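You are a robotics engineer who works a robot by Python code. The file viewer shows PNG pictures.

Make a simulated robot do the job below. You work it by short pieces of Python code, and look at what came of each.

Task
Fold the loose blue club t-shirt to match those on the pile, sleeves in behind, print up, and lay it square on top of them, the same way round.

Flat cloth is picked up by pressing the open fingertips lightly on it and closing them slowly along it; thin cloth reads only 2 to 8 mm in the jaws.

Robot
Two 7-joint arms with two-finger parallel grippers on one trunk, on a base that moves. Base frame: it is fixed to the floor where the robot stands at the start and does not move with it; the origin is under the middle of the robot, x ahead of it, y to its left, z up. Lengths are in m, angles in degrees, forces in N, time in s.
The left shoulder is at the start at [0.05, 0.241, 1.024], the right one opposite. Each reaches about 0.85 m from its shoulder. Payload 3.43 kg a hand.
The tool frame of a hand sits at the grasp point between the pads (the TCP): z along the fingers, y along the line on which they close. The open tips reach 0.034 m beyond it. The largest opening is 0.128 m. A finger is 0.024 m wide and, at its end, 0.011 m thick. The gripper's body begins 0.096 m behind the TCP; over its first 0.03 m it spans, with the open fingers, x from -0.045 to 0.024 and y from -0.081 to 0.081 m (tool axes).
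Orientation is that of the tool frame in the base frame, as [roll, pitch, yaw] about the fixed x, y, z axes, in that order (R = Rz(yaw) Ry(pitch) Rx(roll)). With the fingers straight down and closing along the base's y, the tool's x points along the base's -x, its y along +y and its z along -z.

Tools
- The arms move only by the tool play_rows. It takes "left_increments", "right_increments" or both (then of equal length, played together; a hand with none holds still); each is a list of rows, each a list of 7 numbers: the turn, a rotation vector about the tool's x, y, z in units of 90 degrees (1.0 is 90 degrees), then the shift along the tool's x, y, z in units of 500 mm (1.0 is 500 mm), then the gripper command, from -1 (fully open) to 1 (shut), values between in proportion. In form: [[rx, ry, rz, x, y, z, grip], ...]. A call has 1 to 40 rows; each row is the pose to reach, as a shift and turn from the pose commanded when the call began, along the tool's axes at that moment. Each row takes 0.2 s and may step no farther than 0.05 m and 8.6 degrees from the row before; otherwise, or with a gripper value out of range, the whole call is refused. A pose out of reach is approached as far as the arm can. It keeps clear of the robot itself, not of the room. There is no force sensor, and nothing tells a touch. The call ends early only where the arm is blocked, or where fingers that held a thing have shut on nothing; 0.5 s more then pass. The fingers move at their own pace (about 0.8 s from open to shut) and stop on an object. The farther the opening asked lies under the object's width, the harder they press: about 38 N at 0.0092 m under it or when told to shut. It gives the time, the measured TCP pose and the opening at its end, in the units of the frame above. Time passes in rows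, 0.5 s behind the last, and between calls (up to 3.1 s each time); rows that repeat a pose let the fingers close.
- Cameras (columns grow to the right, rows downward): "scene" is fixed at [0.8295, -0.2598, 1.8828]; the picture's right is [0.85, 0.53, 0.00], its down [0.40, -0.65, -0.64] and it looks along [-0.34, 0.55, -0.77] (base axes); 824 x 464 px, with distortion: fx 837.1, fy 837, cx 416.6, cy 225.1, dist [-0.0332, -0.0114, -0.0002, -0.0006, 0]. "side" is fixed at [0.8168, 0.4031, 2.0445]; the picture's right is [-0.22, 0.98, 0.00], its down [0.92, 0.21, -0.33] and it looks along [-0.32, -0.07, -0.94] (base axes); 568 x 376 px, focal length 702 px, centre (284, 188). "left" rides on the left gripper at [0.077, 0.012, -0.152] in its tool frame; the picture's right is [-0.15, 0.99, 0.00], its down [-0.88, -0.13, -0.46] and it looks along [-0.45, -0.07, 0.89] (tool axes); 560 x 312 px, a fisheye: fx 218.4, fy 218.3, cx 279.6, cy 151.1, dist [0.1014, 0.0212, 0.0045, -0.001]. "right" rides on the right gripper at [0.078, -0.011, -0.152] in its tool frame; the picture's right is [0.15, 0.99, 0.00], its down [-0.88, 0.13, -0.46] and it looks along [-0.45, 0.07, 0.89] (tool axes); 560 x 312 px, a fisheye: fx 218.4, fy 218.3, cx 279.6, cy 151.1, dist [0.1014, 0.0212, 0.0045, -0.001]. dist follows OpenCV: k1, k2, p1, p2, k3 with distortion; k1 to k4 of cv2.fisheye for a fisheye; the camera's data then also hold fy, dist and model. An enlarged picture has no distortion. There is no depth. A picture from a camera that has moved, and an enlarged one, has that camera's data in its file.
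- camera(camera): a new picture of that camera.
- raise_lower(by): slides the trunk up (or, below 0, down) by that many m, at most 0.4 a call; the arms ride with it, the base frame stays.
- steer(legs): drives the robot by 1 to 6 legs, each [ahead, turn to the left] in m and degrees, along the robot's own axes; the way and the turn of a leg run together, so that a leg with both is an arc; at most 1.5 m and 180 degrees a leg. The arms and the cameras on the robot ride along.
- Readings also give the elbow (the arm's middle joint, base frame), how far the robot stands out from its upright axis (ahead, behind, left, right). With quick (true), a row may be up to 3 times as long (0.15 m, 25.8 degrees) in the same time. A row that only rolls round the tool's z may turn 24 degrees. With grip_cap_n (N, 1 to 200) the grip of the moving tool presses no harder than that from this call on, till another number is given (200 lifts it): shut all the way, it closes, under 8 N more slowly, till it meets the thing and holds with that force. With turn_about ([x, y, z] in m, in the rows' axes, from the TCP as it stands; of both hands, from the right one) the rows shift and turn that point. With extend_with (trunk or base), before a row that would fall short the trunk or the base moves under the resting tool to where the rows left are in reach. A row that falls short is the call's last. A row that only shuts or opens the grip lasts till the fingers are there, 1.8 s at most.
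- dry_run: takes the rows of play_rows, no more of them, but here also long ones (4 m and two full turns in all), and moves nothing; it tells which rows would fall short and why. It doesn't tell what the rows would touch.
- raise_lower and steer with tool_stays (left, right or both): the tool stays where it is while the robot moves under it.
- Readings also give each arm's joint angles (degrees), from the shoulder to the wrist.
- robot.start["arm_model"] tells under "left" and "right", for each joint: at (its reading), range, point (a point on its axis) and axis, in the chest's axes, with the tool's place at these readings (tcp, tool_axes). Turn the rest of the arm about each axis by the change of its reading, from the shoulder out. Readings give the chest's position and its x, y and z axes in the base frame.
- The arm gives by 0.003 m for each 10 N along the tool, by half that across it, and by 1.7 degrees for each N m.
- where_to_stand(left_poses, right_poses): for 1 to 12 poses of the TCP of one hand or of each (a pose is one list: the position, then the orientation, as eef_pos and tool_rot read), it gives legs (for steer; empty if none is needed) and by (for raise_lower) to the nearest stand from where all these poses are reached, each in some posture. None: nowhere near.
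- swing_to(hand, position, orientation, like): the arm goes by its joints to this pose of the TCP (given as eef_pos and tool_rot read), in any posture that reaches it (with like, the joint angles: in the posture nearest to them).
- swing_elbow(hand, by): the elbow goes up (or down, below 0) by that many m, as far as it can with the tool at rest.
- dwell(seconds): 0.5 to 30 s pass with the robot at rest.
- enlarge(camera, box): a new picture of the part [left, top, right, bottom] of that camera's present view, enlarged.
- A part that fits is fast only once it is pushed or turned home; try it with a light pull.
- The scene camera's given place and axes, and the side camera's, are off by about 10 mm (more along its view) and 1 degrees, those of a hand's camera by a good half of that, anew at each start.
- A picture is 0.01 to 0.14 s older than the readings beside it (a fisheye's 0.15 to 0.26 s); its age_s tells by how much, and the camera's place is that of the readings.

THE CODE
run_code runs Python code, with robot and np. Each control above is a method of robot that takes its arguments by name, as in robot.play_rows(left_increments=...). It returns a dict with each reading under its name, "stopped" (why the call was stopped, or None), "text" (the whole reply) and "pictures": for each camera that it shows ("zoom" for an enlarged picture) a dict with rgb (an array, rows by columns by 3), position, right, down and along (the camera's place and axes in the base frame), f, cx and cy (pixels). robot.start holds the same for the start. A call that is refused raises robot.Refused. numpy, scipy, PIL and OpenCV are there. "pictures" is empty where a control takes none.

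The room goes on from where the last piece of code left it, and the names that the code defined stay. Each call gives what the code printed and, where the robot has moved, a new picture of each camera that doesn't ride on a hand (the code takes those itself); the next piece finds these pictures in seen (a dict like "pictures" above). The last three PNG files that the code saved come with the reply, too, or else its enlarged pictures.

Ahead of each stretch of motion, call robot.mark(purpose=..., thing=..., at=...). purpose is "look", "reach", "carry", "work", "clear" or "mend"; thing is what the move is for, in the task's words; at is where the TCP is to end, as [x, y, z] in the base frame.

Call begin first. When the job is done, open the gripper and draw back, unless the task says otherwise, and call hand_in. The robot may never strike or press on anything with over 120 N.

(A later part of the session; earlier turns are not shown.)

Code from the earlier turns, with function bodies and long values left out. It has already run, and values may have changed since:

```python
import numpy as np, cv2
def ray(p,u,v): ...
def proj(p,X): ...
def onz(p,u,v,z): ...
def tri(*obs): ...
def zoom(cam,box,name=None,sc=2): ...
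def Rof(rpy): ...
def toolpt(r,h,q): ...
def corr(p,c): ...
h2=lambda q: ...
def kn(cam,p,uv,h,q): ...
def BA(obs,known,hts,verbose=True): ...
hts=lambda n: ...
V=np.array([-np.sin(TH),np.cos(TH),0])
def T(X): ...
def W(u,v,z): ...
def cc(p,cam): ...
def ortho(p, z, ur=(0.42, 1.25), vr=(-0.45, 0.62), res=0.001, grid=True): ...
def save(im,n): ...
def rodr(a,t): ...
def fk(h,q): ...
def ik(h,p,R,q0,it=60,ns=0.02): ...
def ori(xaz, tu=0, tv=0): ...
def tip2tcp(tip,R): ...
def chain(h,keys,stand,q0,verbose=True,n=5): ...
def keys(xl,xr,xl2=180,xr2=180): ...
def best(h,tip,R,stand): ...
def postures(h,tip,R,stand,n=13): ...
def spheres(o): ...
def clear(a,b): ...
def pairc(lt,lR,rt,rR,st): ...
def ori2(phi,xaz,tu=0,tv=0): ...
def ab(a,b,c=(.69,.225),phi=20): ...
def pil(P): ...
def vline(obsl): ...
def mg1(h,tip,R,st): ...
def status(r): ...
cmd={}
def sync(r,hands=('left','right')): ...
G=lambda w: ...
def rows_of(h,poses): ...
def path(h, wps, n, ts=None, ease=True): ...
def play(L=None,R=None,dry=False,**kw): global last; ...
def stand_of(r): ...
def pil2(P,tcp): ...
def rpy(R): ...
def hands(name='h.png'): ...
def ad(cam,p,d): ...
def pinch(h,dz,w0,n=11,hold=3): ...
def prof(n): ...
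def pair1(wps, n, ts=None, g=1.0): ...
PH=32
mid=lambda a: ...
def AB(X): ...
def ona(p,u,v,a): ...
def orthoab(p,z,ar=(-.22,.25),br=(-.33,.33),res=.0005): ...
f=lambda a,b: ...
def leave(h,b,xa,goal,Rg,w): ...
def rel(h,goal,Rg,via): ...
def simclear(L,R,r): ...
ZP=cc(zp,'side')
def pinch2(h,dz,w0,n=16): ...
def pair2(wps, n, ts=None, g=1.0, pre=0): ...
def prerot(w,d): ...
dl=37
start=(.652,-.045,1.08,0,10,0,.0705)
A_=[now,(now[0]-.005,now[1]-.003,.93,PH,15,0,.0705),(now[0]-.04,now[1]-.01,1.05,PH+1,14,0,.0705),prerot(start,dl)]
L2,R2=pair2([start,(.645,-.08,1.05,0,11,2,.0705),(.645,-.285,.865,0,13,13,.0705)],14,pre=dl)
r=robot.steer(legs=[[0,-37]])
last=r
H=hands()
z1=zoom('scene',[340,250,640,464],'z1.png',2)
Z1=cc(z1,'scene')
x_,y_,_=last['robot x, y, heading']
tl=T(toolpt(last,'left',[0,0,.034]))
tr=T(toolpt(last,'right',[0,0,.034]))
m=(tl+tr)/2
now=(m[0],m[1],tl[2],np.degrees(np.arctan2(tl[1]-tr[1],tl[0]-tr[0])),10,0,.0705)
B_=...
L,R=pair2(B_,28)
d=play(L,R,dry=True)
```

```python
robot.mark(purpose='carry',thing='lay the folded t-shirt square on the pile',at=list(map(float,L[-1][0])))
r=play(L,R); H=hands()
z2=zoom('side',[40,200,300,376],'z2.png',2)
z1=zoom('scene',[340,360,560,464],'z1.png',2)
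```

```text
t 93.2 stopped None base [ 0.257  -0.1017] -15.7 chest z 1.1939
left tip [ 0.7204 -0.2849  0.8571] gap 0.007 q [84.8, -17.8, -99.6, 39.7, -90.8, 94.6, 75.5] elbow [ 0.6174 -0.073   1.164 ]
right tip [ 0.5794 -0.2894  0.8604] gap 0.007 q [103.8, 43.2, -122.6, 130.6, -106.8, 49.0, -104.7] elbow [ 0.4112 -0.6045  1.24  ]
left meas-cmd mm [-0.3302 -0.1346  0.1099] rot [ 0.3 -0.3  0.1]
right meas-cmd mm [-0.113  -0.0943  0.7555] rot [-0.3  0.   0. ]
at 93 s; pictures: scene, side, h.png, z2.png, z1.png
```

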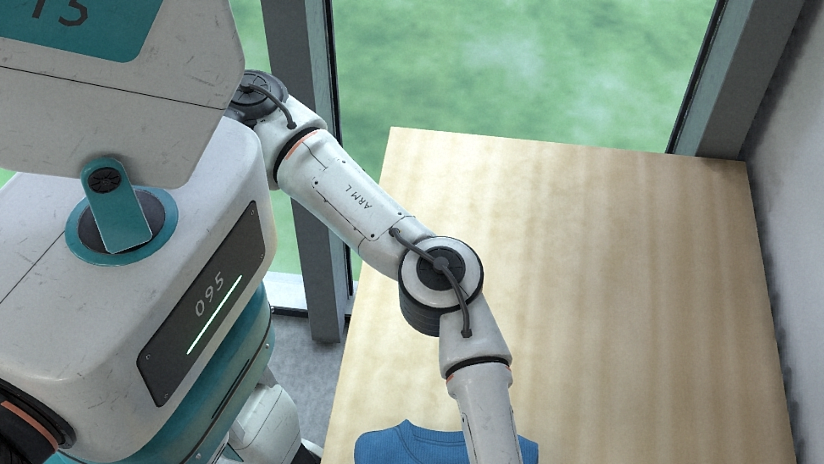

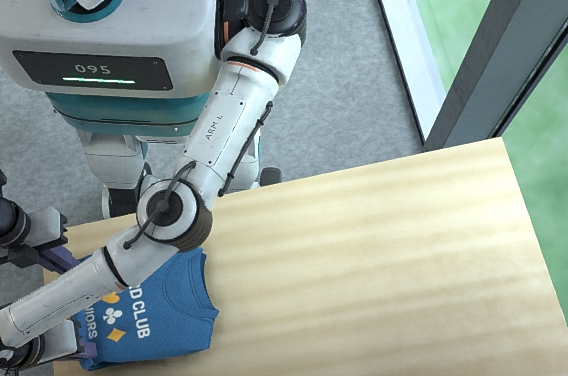

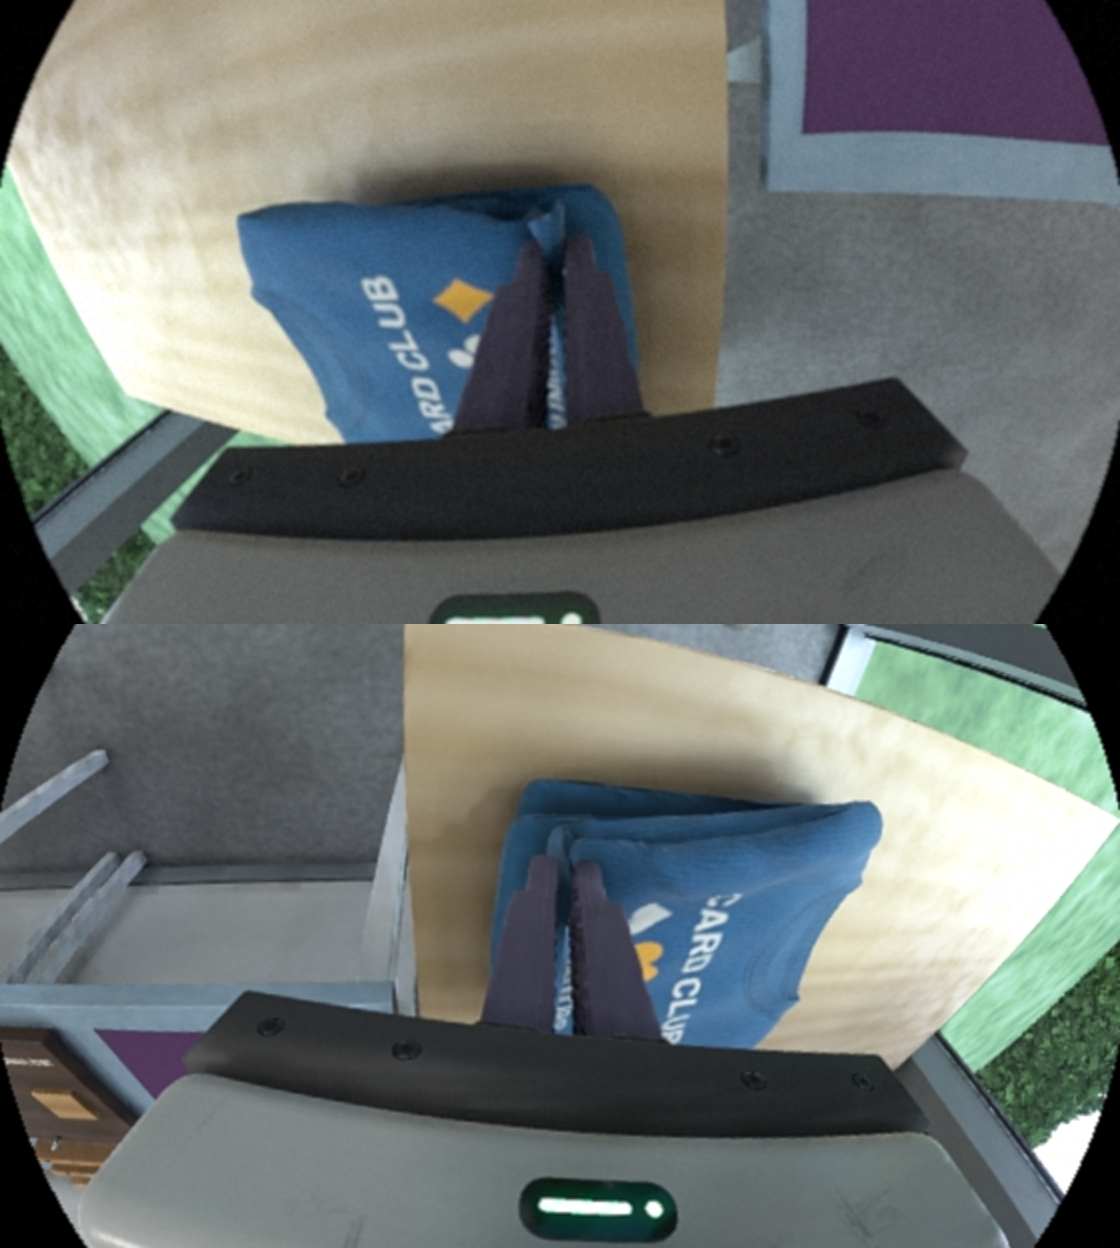

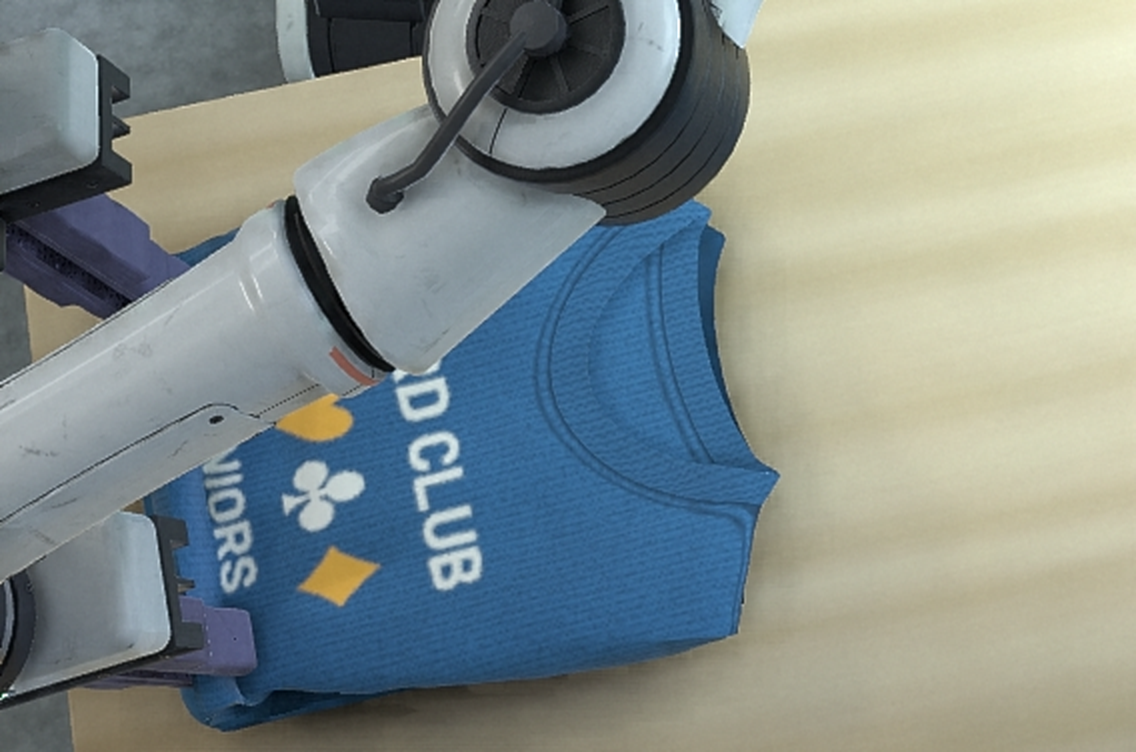

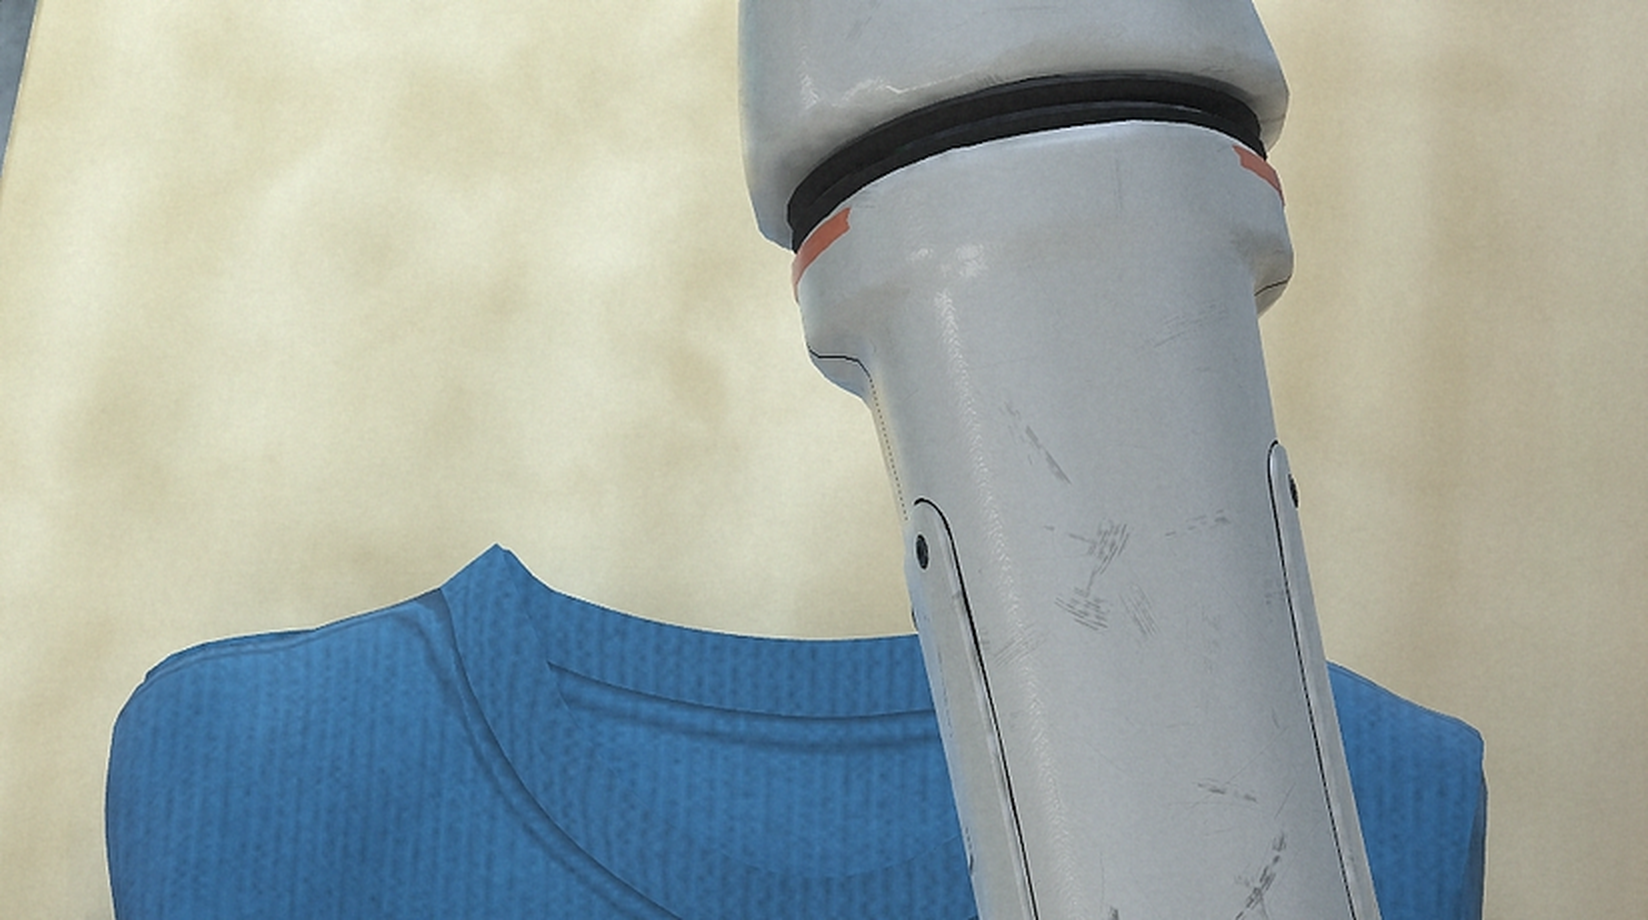

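```python
Z1=cc(z1,'scene');Z2=cc(z2,'side');HL=cc(H['left'],'left');HR=cc(H['right'],'right')
for n,o in {'collar near':[(Z1,(497,545)),(Z2,(711,210)),(HR,(862,882-624))],'collar far':[(Z2,(779,475)),(HL,(254,296)),(HR,(800,999-624))],'far shoulder':[(Z1,(1482,738)),(Z2,(737,633)),(HL,(239,217))],'near shoulder':[(Z1,(140,685)),(HR,(879,812-624))],'diamond':[(Z2,(340,576)),(HL,(463,300))]}.items():
    X,e=tri(*[(p,*h2(q)) for p,q in o]); print(n,T(X),e)
k=dict(ur=(.49,.80),vr=(-.38,-.02),res=.0005)
save(np.vstack([np.hstack([ortho(Z2,.845,**k),ortho(Z1,.845,**k)]),np.hstack([ortho(HL,.845,**k),ortho(HR,.845,**k)])]),'o1.png')
zl=robot.enlarge(camera='left',box=[100,60,340,220])['pictures']['zoom']; zr2=robot.enlarge(camera='right',box=[230,50,460,200])['pictures']['zoom']
save(np.hstack([cv2.resize(z['rgb'],(800,800)) for z in(zl,zr2)]),'z.png')
```

```text
collar near [ 0.5829 -0.066   0.8444] [0.0007, 0.0005, 0.0002]
collar far [ 0.6997 -0.0572  0.8518] [0.0011, 0.0016, 0.001]
far shoulder [ 0.7576 -0.0851  0.8577] [0.0014, 0.0004, 0.0016]
near shoulder [ 0.5259 -0.1059  0.8553] [0.0009, 0.0009]
diamond [ 0.7039 -0.2333  0.8606] [0.0013, 0.0013]
at 93 s; pictures: o1.png, z.png
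```

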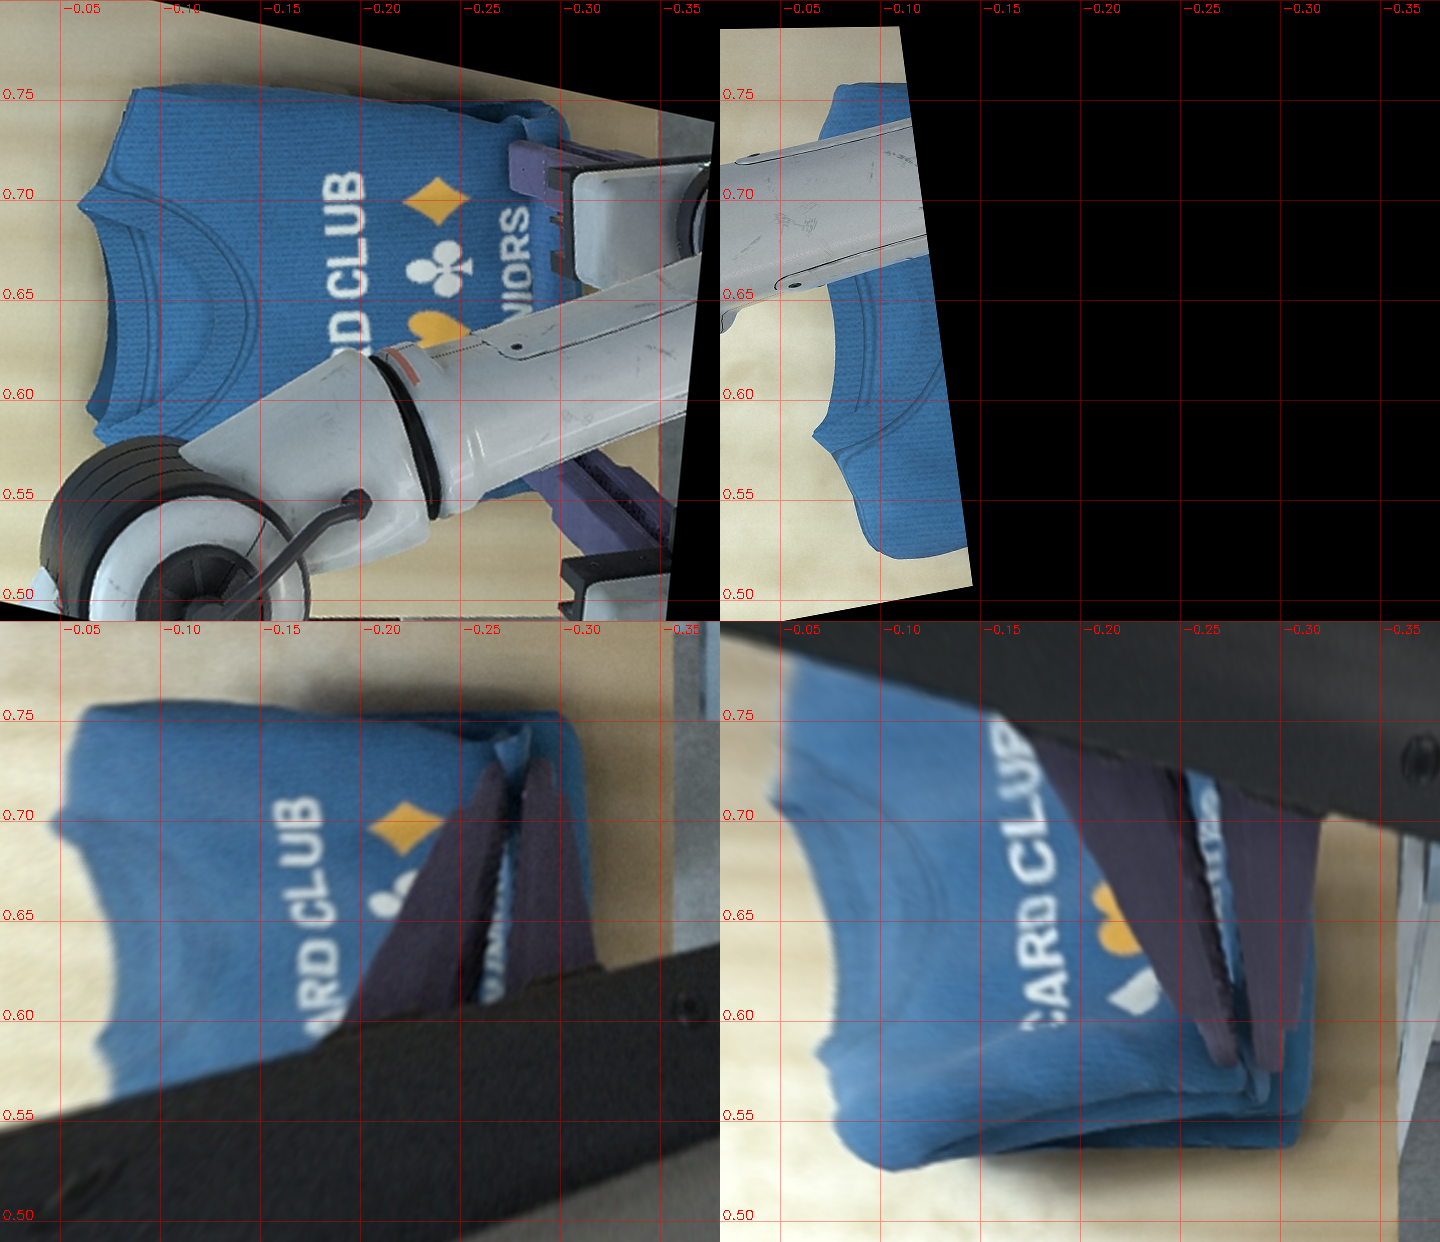

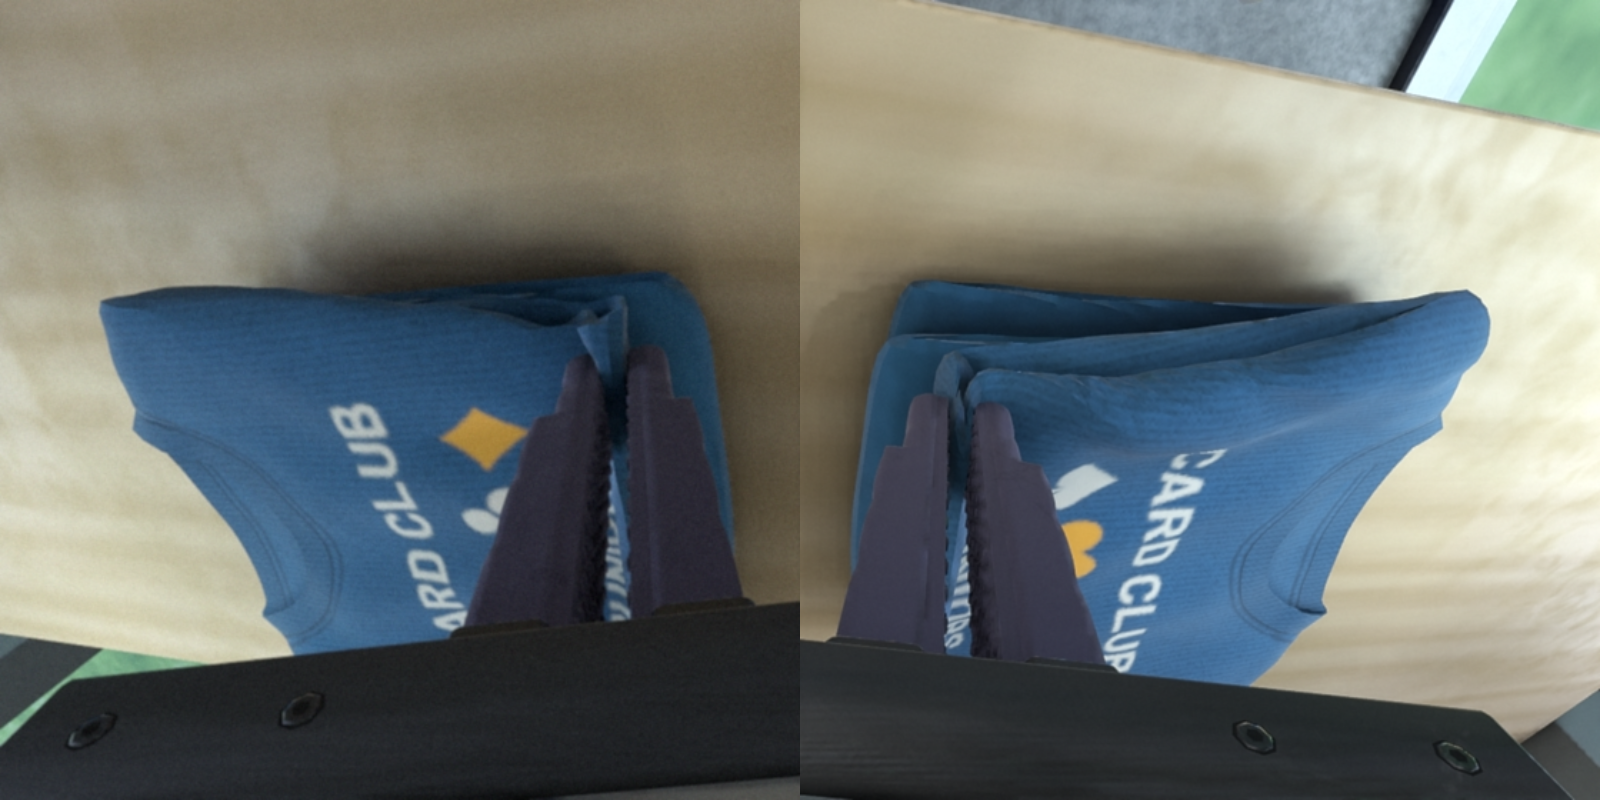

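```python
def rel2(h,xa,tu,goal,Rg):
    p,R,g=cmd[h]; tip=T(p+.034*R[:,2]); cmd[h]=(p,R,G(.03))
    Q=path(h,[(tip+[0,-.022,.026],ori2(1.8,xa,tu,8),G(.03)),(tip+[0,-.026,.085],ori2(1.8,xa,tu,3),G(.045)),(goal,Rg,G(.10))],22,ts=[.22,.42,1])
    cmd[h]=(p,R,g)
    return [(p,R,G(.03))]+Q
L=rel2('left',360,0,(.70,.06,1.02),ori(335))
R=rel2('right',180,13,(.53,-.42,1.02),ori(165,5))
simclear(L,R,last); d=play(L,R,dry=True)
if 'every row' in d['text']:
    robot.mark(purpose='clear',thing='let go of the folded t-shirt and draw back',at=list(map(float,L[-1][0])))
    r=play(L,R); H=hands()
    z2=zoom('side',[40,215,270,376],'z2.png',2)
    z1=zoom('scene',[340,360,560,464],'z1.png',2)
```

```text
[0.086 0.086 0.087 0.087 0.087 0.087 0.087 0.087 0.087 0.087 0.087 0.088 0.088 0.087 0.084 0.087 0.103 0.133 0.178 0.234 0.287 0.322 0.334] [104.  64. -88. 118. -77. 100.  47.] [ 121.   62. -103.  131.  -74.   89. -114.]
every row is in reach
Traceback (most recent call last):
  File "code40", line 12, in <module>
    r=play(L,R); H=hands()
  File "code14", line 35, in play
    r=robot.play_rows(**a,**kw); last=r
Refused: row 20 steps farther than a row can; nothing moved
at 93 s; pictures: scene, side
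```

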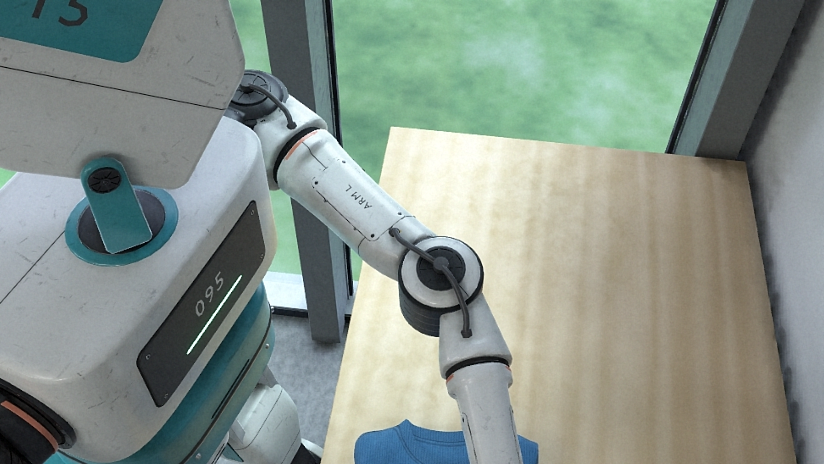

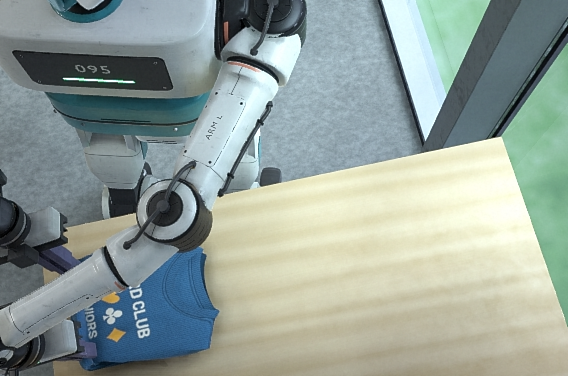

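```python
def rel2(h,xa,tu,goal,Rg):
    p,R,g=cmd[h]; tip=T(p+.034*R[:,2]); cmd[h]=(p,R,G(.03))
    Q=path(h,[(tip+[0,-.022,.026],ori2(1.8,xa,tu,8),G(.03)),(tip+[0,-.026,.085],ori2(1.8,xa,tu,3),G(.045)),(goal,Rg,-1.)],28,ts=[.17,.33,1])
    cmd[h]=(p,R,g); print(max(np.linalg.norm(a[0]-b[0]) for a,b in zip(Q[1:],Q)))
    return [(p,R,G(.03))]+Q
L=rel2('left',360,0,(.70,.06,1.02),ori(335))
R=rel2('right',180,13,(.53,-.42,1.02),ori(165,5))
d=play(L,R,dry=True)
if 'every row' in d['text']:
    robot.mark(purpose='clear',thing='let go of the folded t-shirt and draw back',at=list(map(float,L[-1][0])))
    r=play(L,R); H=hands()
    z2=zoom('side',[40,215,270,376],'z2.png',2)
    z1=zoom('scene',[340,360,560,464],'z1.png',2)
```

```text
0.0371097729816021
0.017793554365082252
every row is in reach
t 100.0 stopped None base [ 0.257  -0.1017] -15.7 chest z 1.1936
left tip [0.7003 0.0598 1.0196] gap 0.1271 q [96.9, 63.5, -79.1, 118.6, -79.1, 103.3, 47.5] elbow [0.5921 0.3321 1.216 ]
right tip [ 0.5305 -0.421   1.0199] gap 0.1271 q [131.8, 60.1, -115.7, 130.4, -71.3, 83.3, -115.6] elbow [ 0.298  -0.6348  1.301 ]
left meas-cmd mm [ 0.1378 -0.1161 -0.4   ] rot [-0.  -0.3  0.2]
right meas-cmd mm [ 0.5978 -0.9198 -0.0706] rot [-0.2  0.1  0.1]
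at 100 s; pictures: scene, side, h.png, z2.png, z1.png
```

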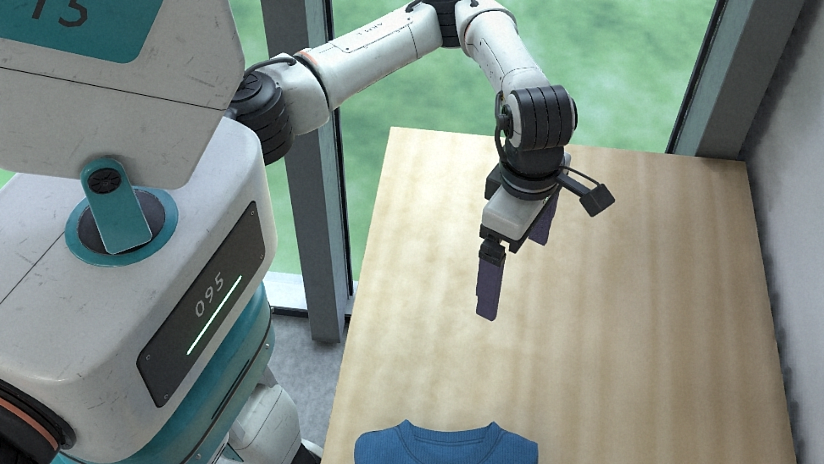

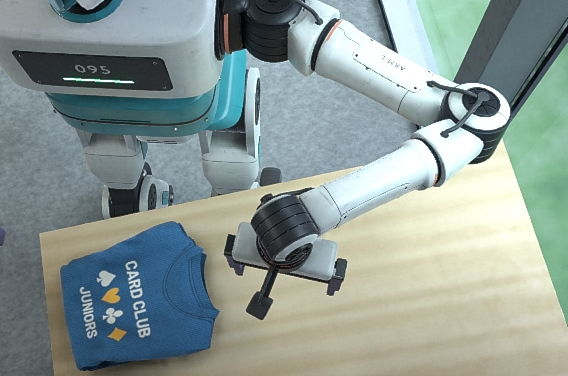

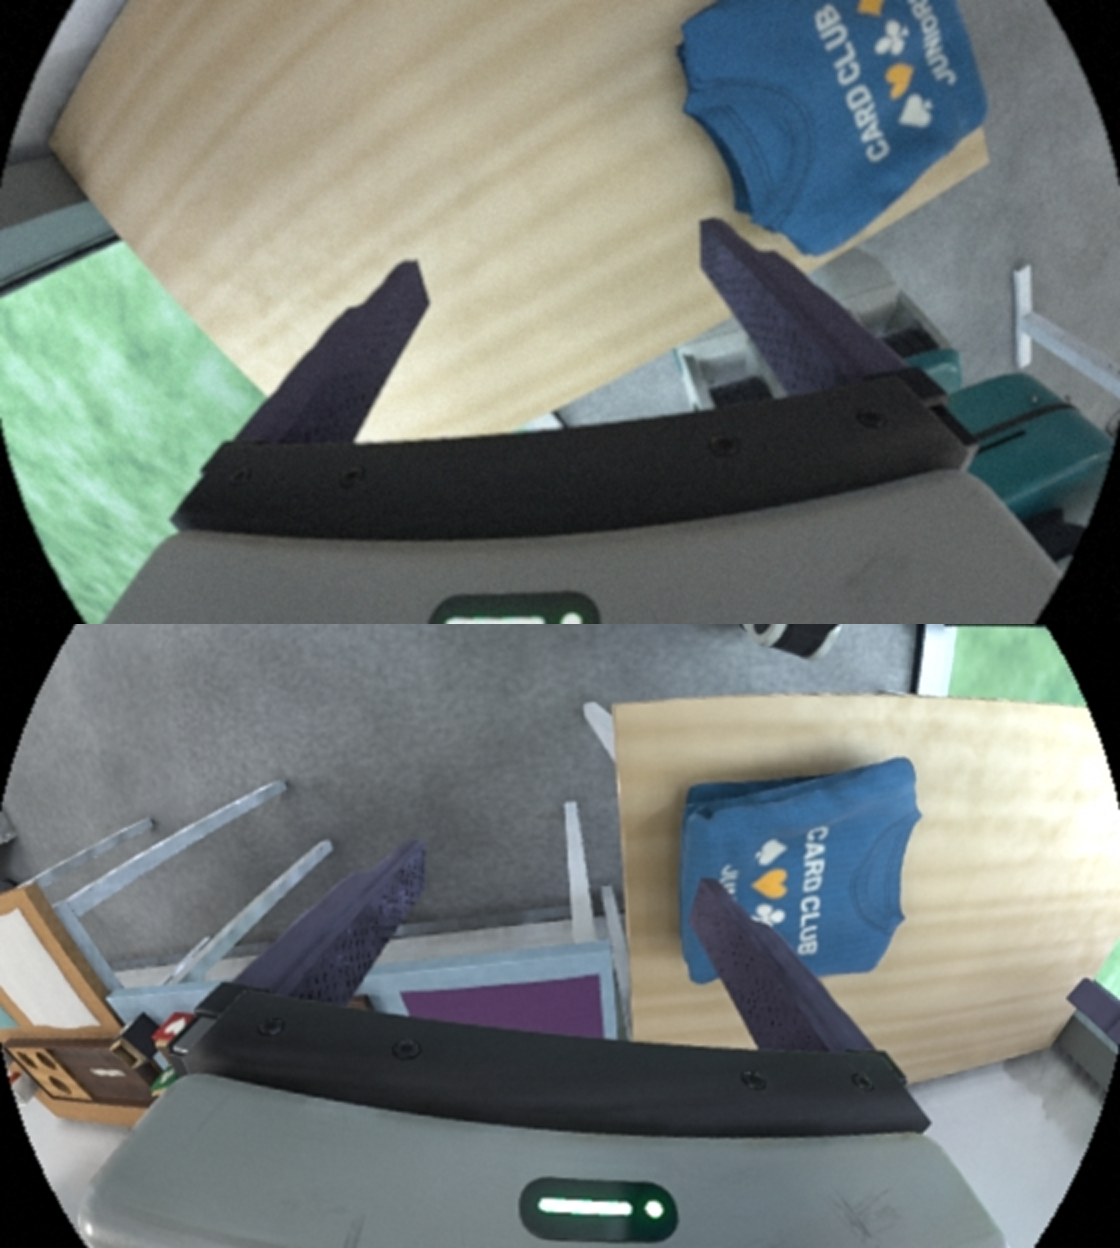

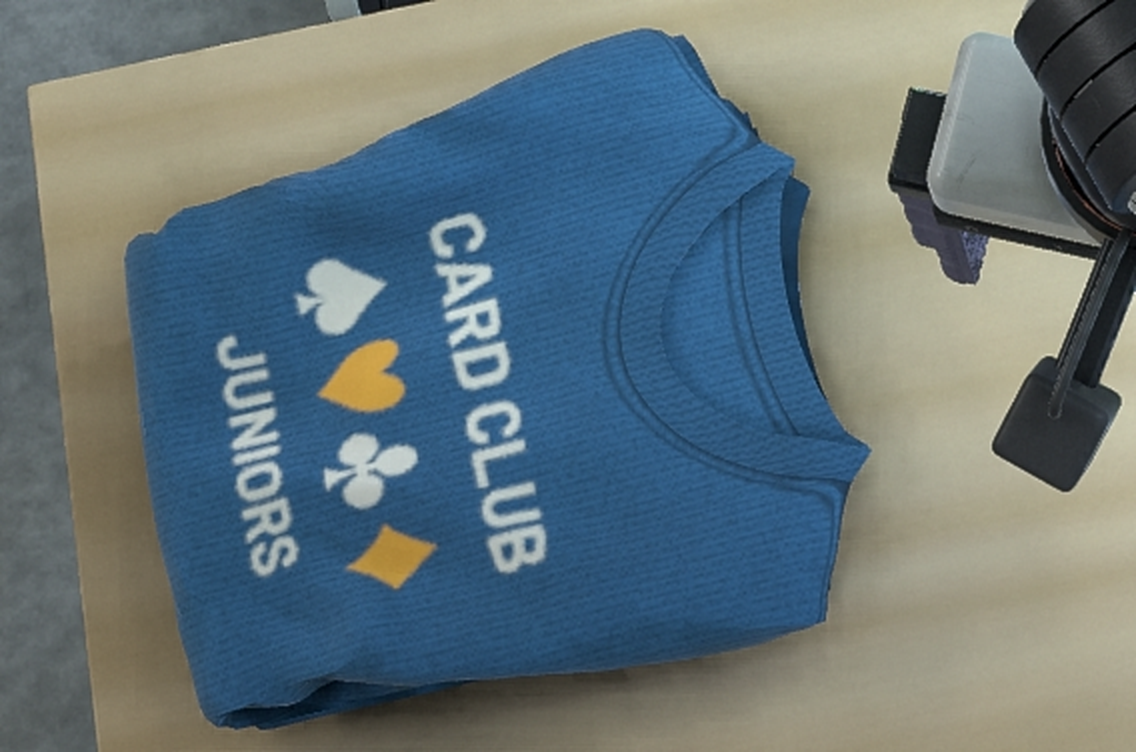

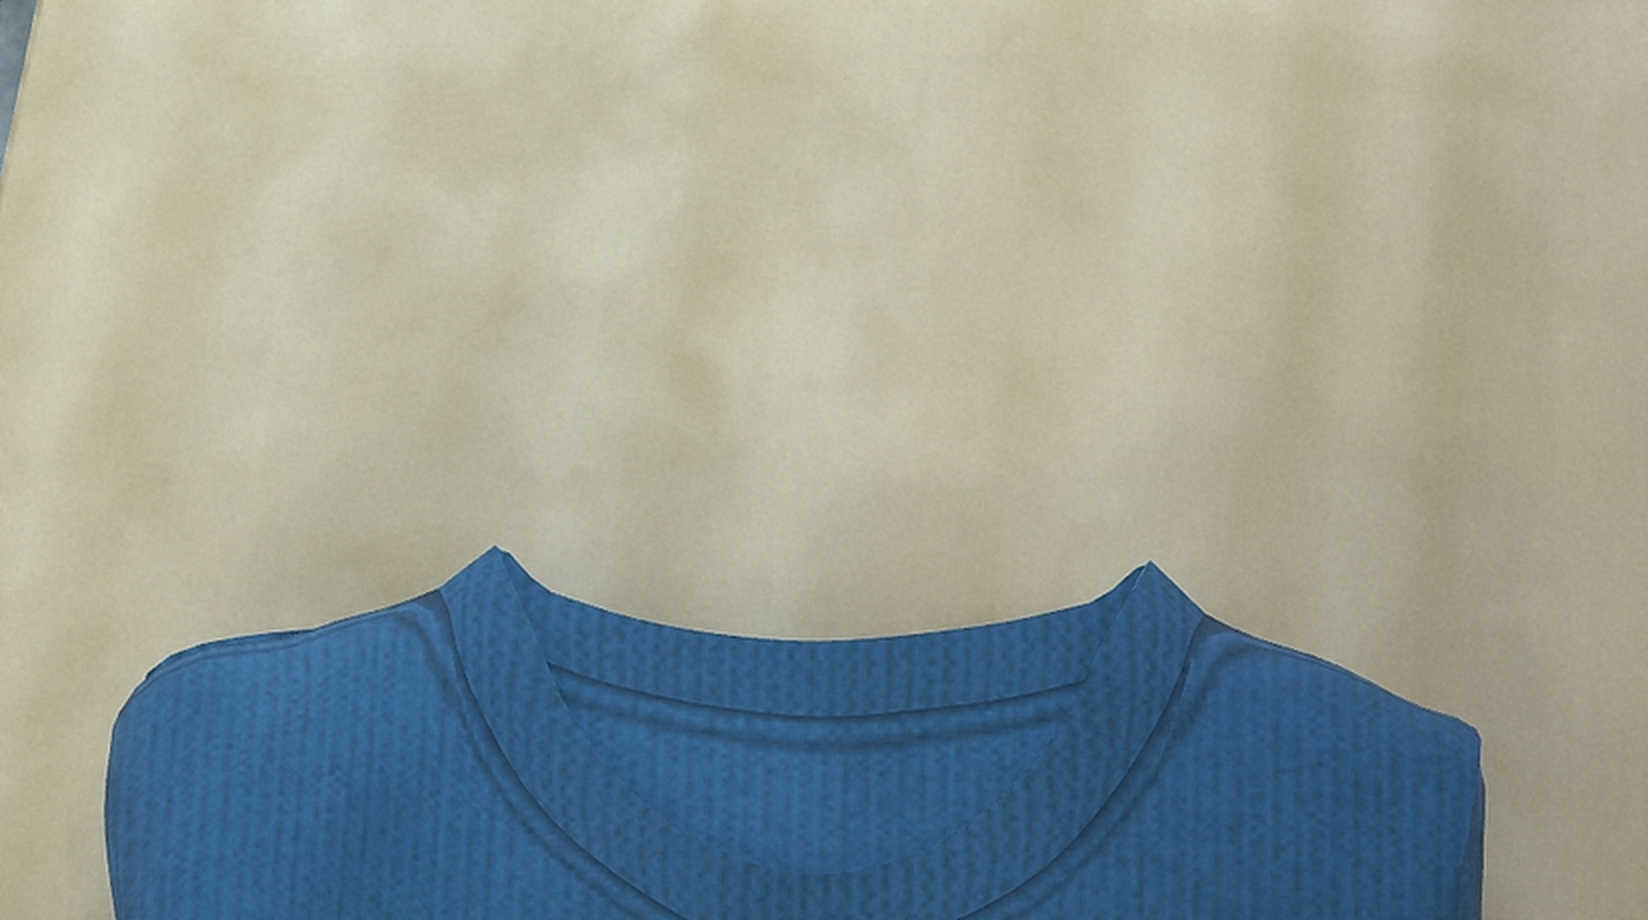

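```python
k=dict(ur=(.49,.80),vr=(-.36,-.02),res=.0005)
def mask(p,z):
    im=ortho(p,z,grid=False,**k).astype(int); m=((im[...,2]-im[...,0])>25)&(im[...,2]>45)&(im[...,0]<90)
    m=m.astype(np.uint8); m=cv2.morphologyEx(m,cv2.MORPH_OPEN,np.ones((5,5),np.uint8))
    cs,_=cv2.findContours(m,cv2.RETR_EXTERNAL,cv2.CHAIN_APPROX_NONE); c=max(cs,key=cv2.contourArea)
    f_=np.zeros_like(m); cv2.drawContours(f_,[c],-1,1,-1); return f_,c
m0,c0=mask(ZP,.825); m1,c1=mask(cc(z2,'side'),.85)
for n,m_,c in(('pile',m0,c0),('shirt',m1,c1)):
    ys,xs=np.nonzero(m_); rect=cv2.minAreaRect(c)
    w=m_.sum(0)*.0005
    print(n,'centre',.80-ys.mean()*.0005,-.02-xs.mean()*.0005,'area',m_.sum()*.25e-6,'rect',np.array(rect[1])*.0005,rect[2],'widths',np.round(w[[180,260,340,420,500,560]],3))
print('IoU',(m0&m1).sum()/(m0|m1).sum(),'over pile',(m0&m1).sum()/m1.sum())
im=ortho(cc(z2,'side'),.85,**k); cv2.drawContours(im,[c0],-1,(255,255,0),1); save(cv2.resize(im,None,fx=1.5,fy=1.5),'o1.png')
zr2=robot.enlarge(camera='right',box=[325,55,475,190])['pictures']['zoom']; zl=robot.enlarge(camera='left',box=[330,0,510,140])['pictures']['zoom']
save(np.hstack([cv2.resize(z['rgb'],(800,800),interpolation=cv2.INTER_CUBIC) for z in(zl,zr2)]),'z.png')
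```

```text
pile centre 0.6471154634903095 -0.1932453353451207 area 0.047056 rect [0.2029 0.2525] 89.43273162841797 widths [0.202 0.2   0.197 0.192 0.194 0.188]
shirt centre 0.6459472321958529 -0.1897961535841823 area 0.0513855 rect [0.2365 0.2579] 87.44890594482422 widths [0.236 0.231 0.216 0.202 0.19  0.19 ]
IoU 0.9046435135919513 over pile 0.9099162215021748
at 100 s; pictures: o1.png, z.png
```

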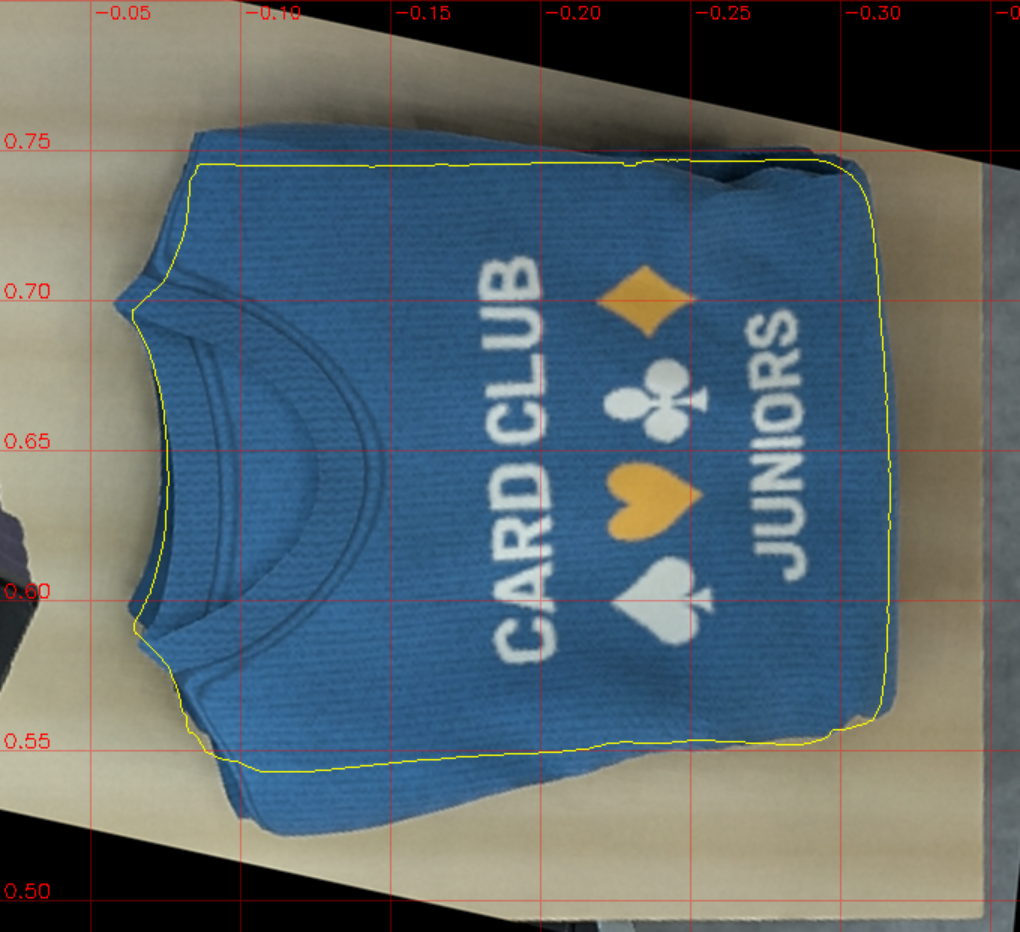

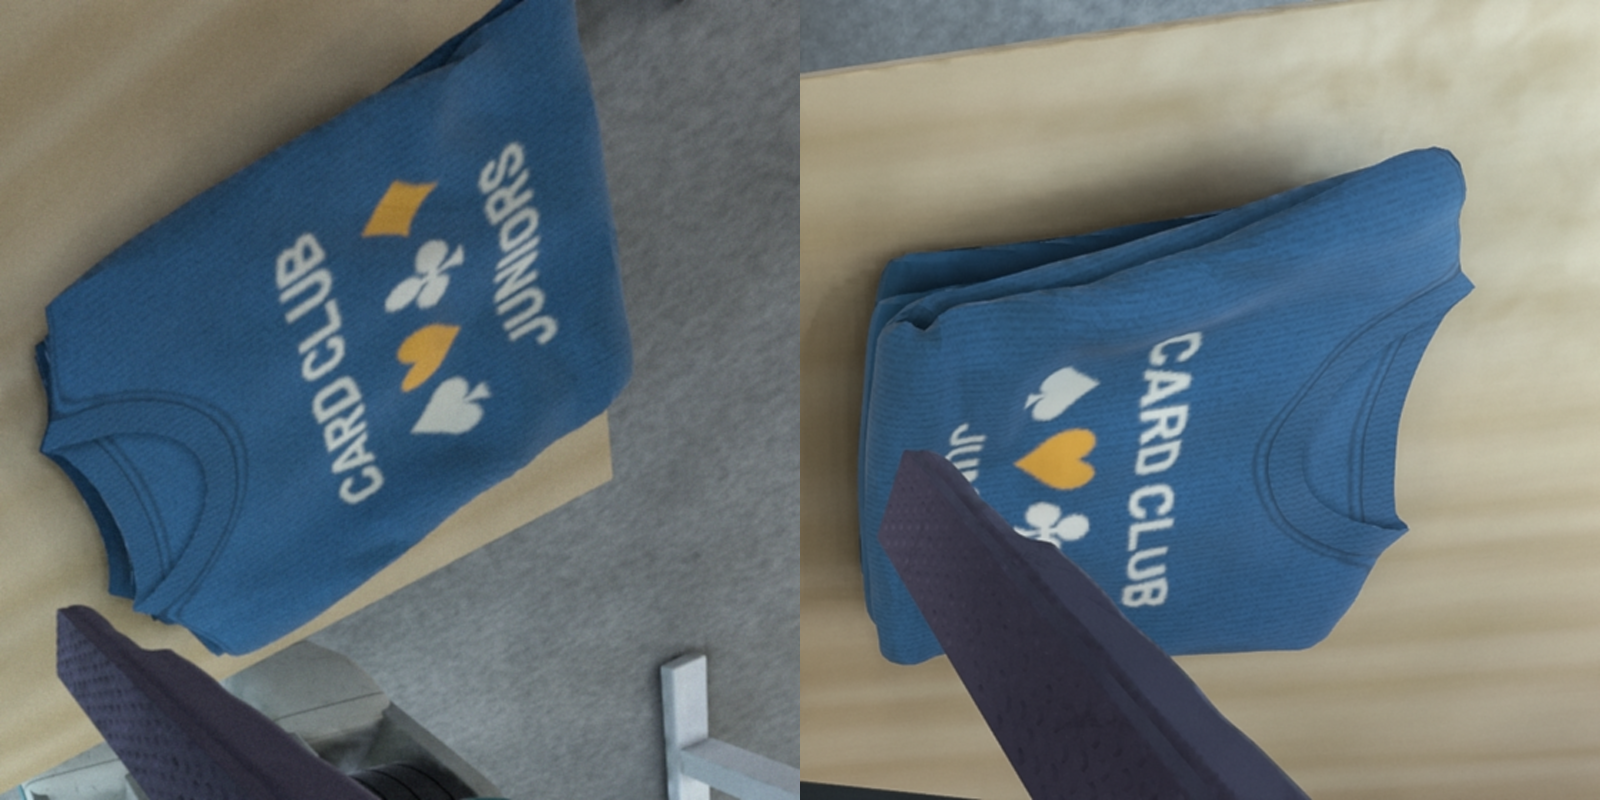

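Request:
hand_in()

```text
Handed in.
```

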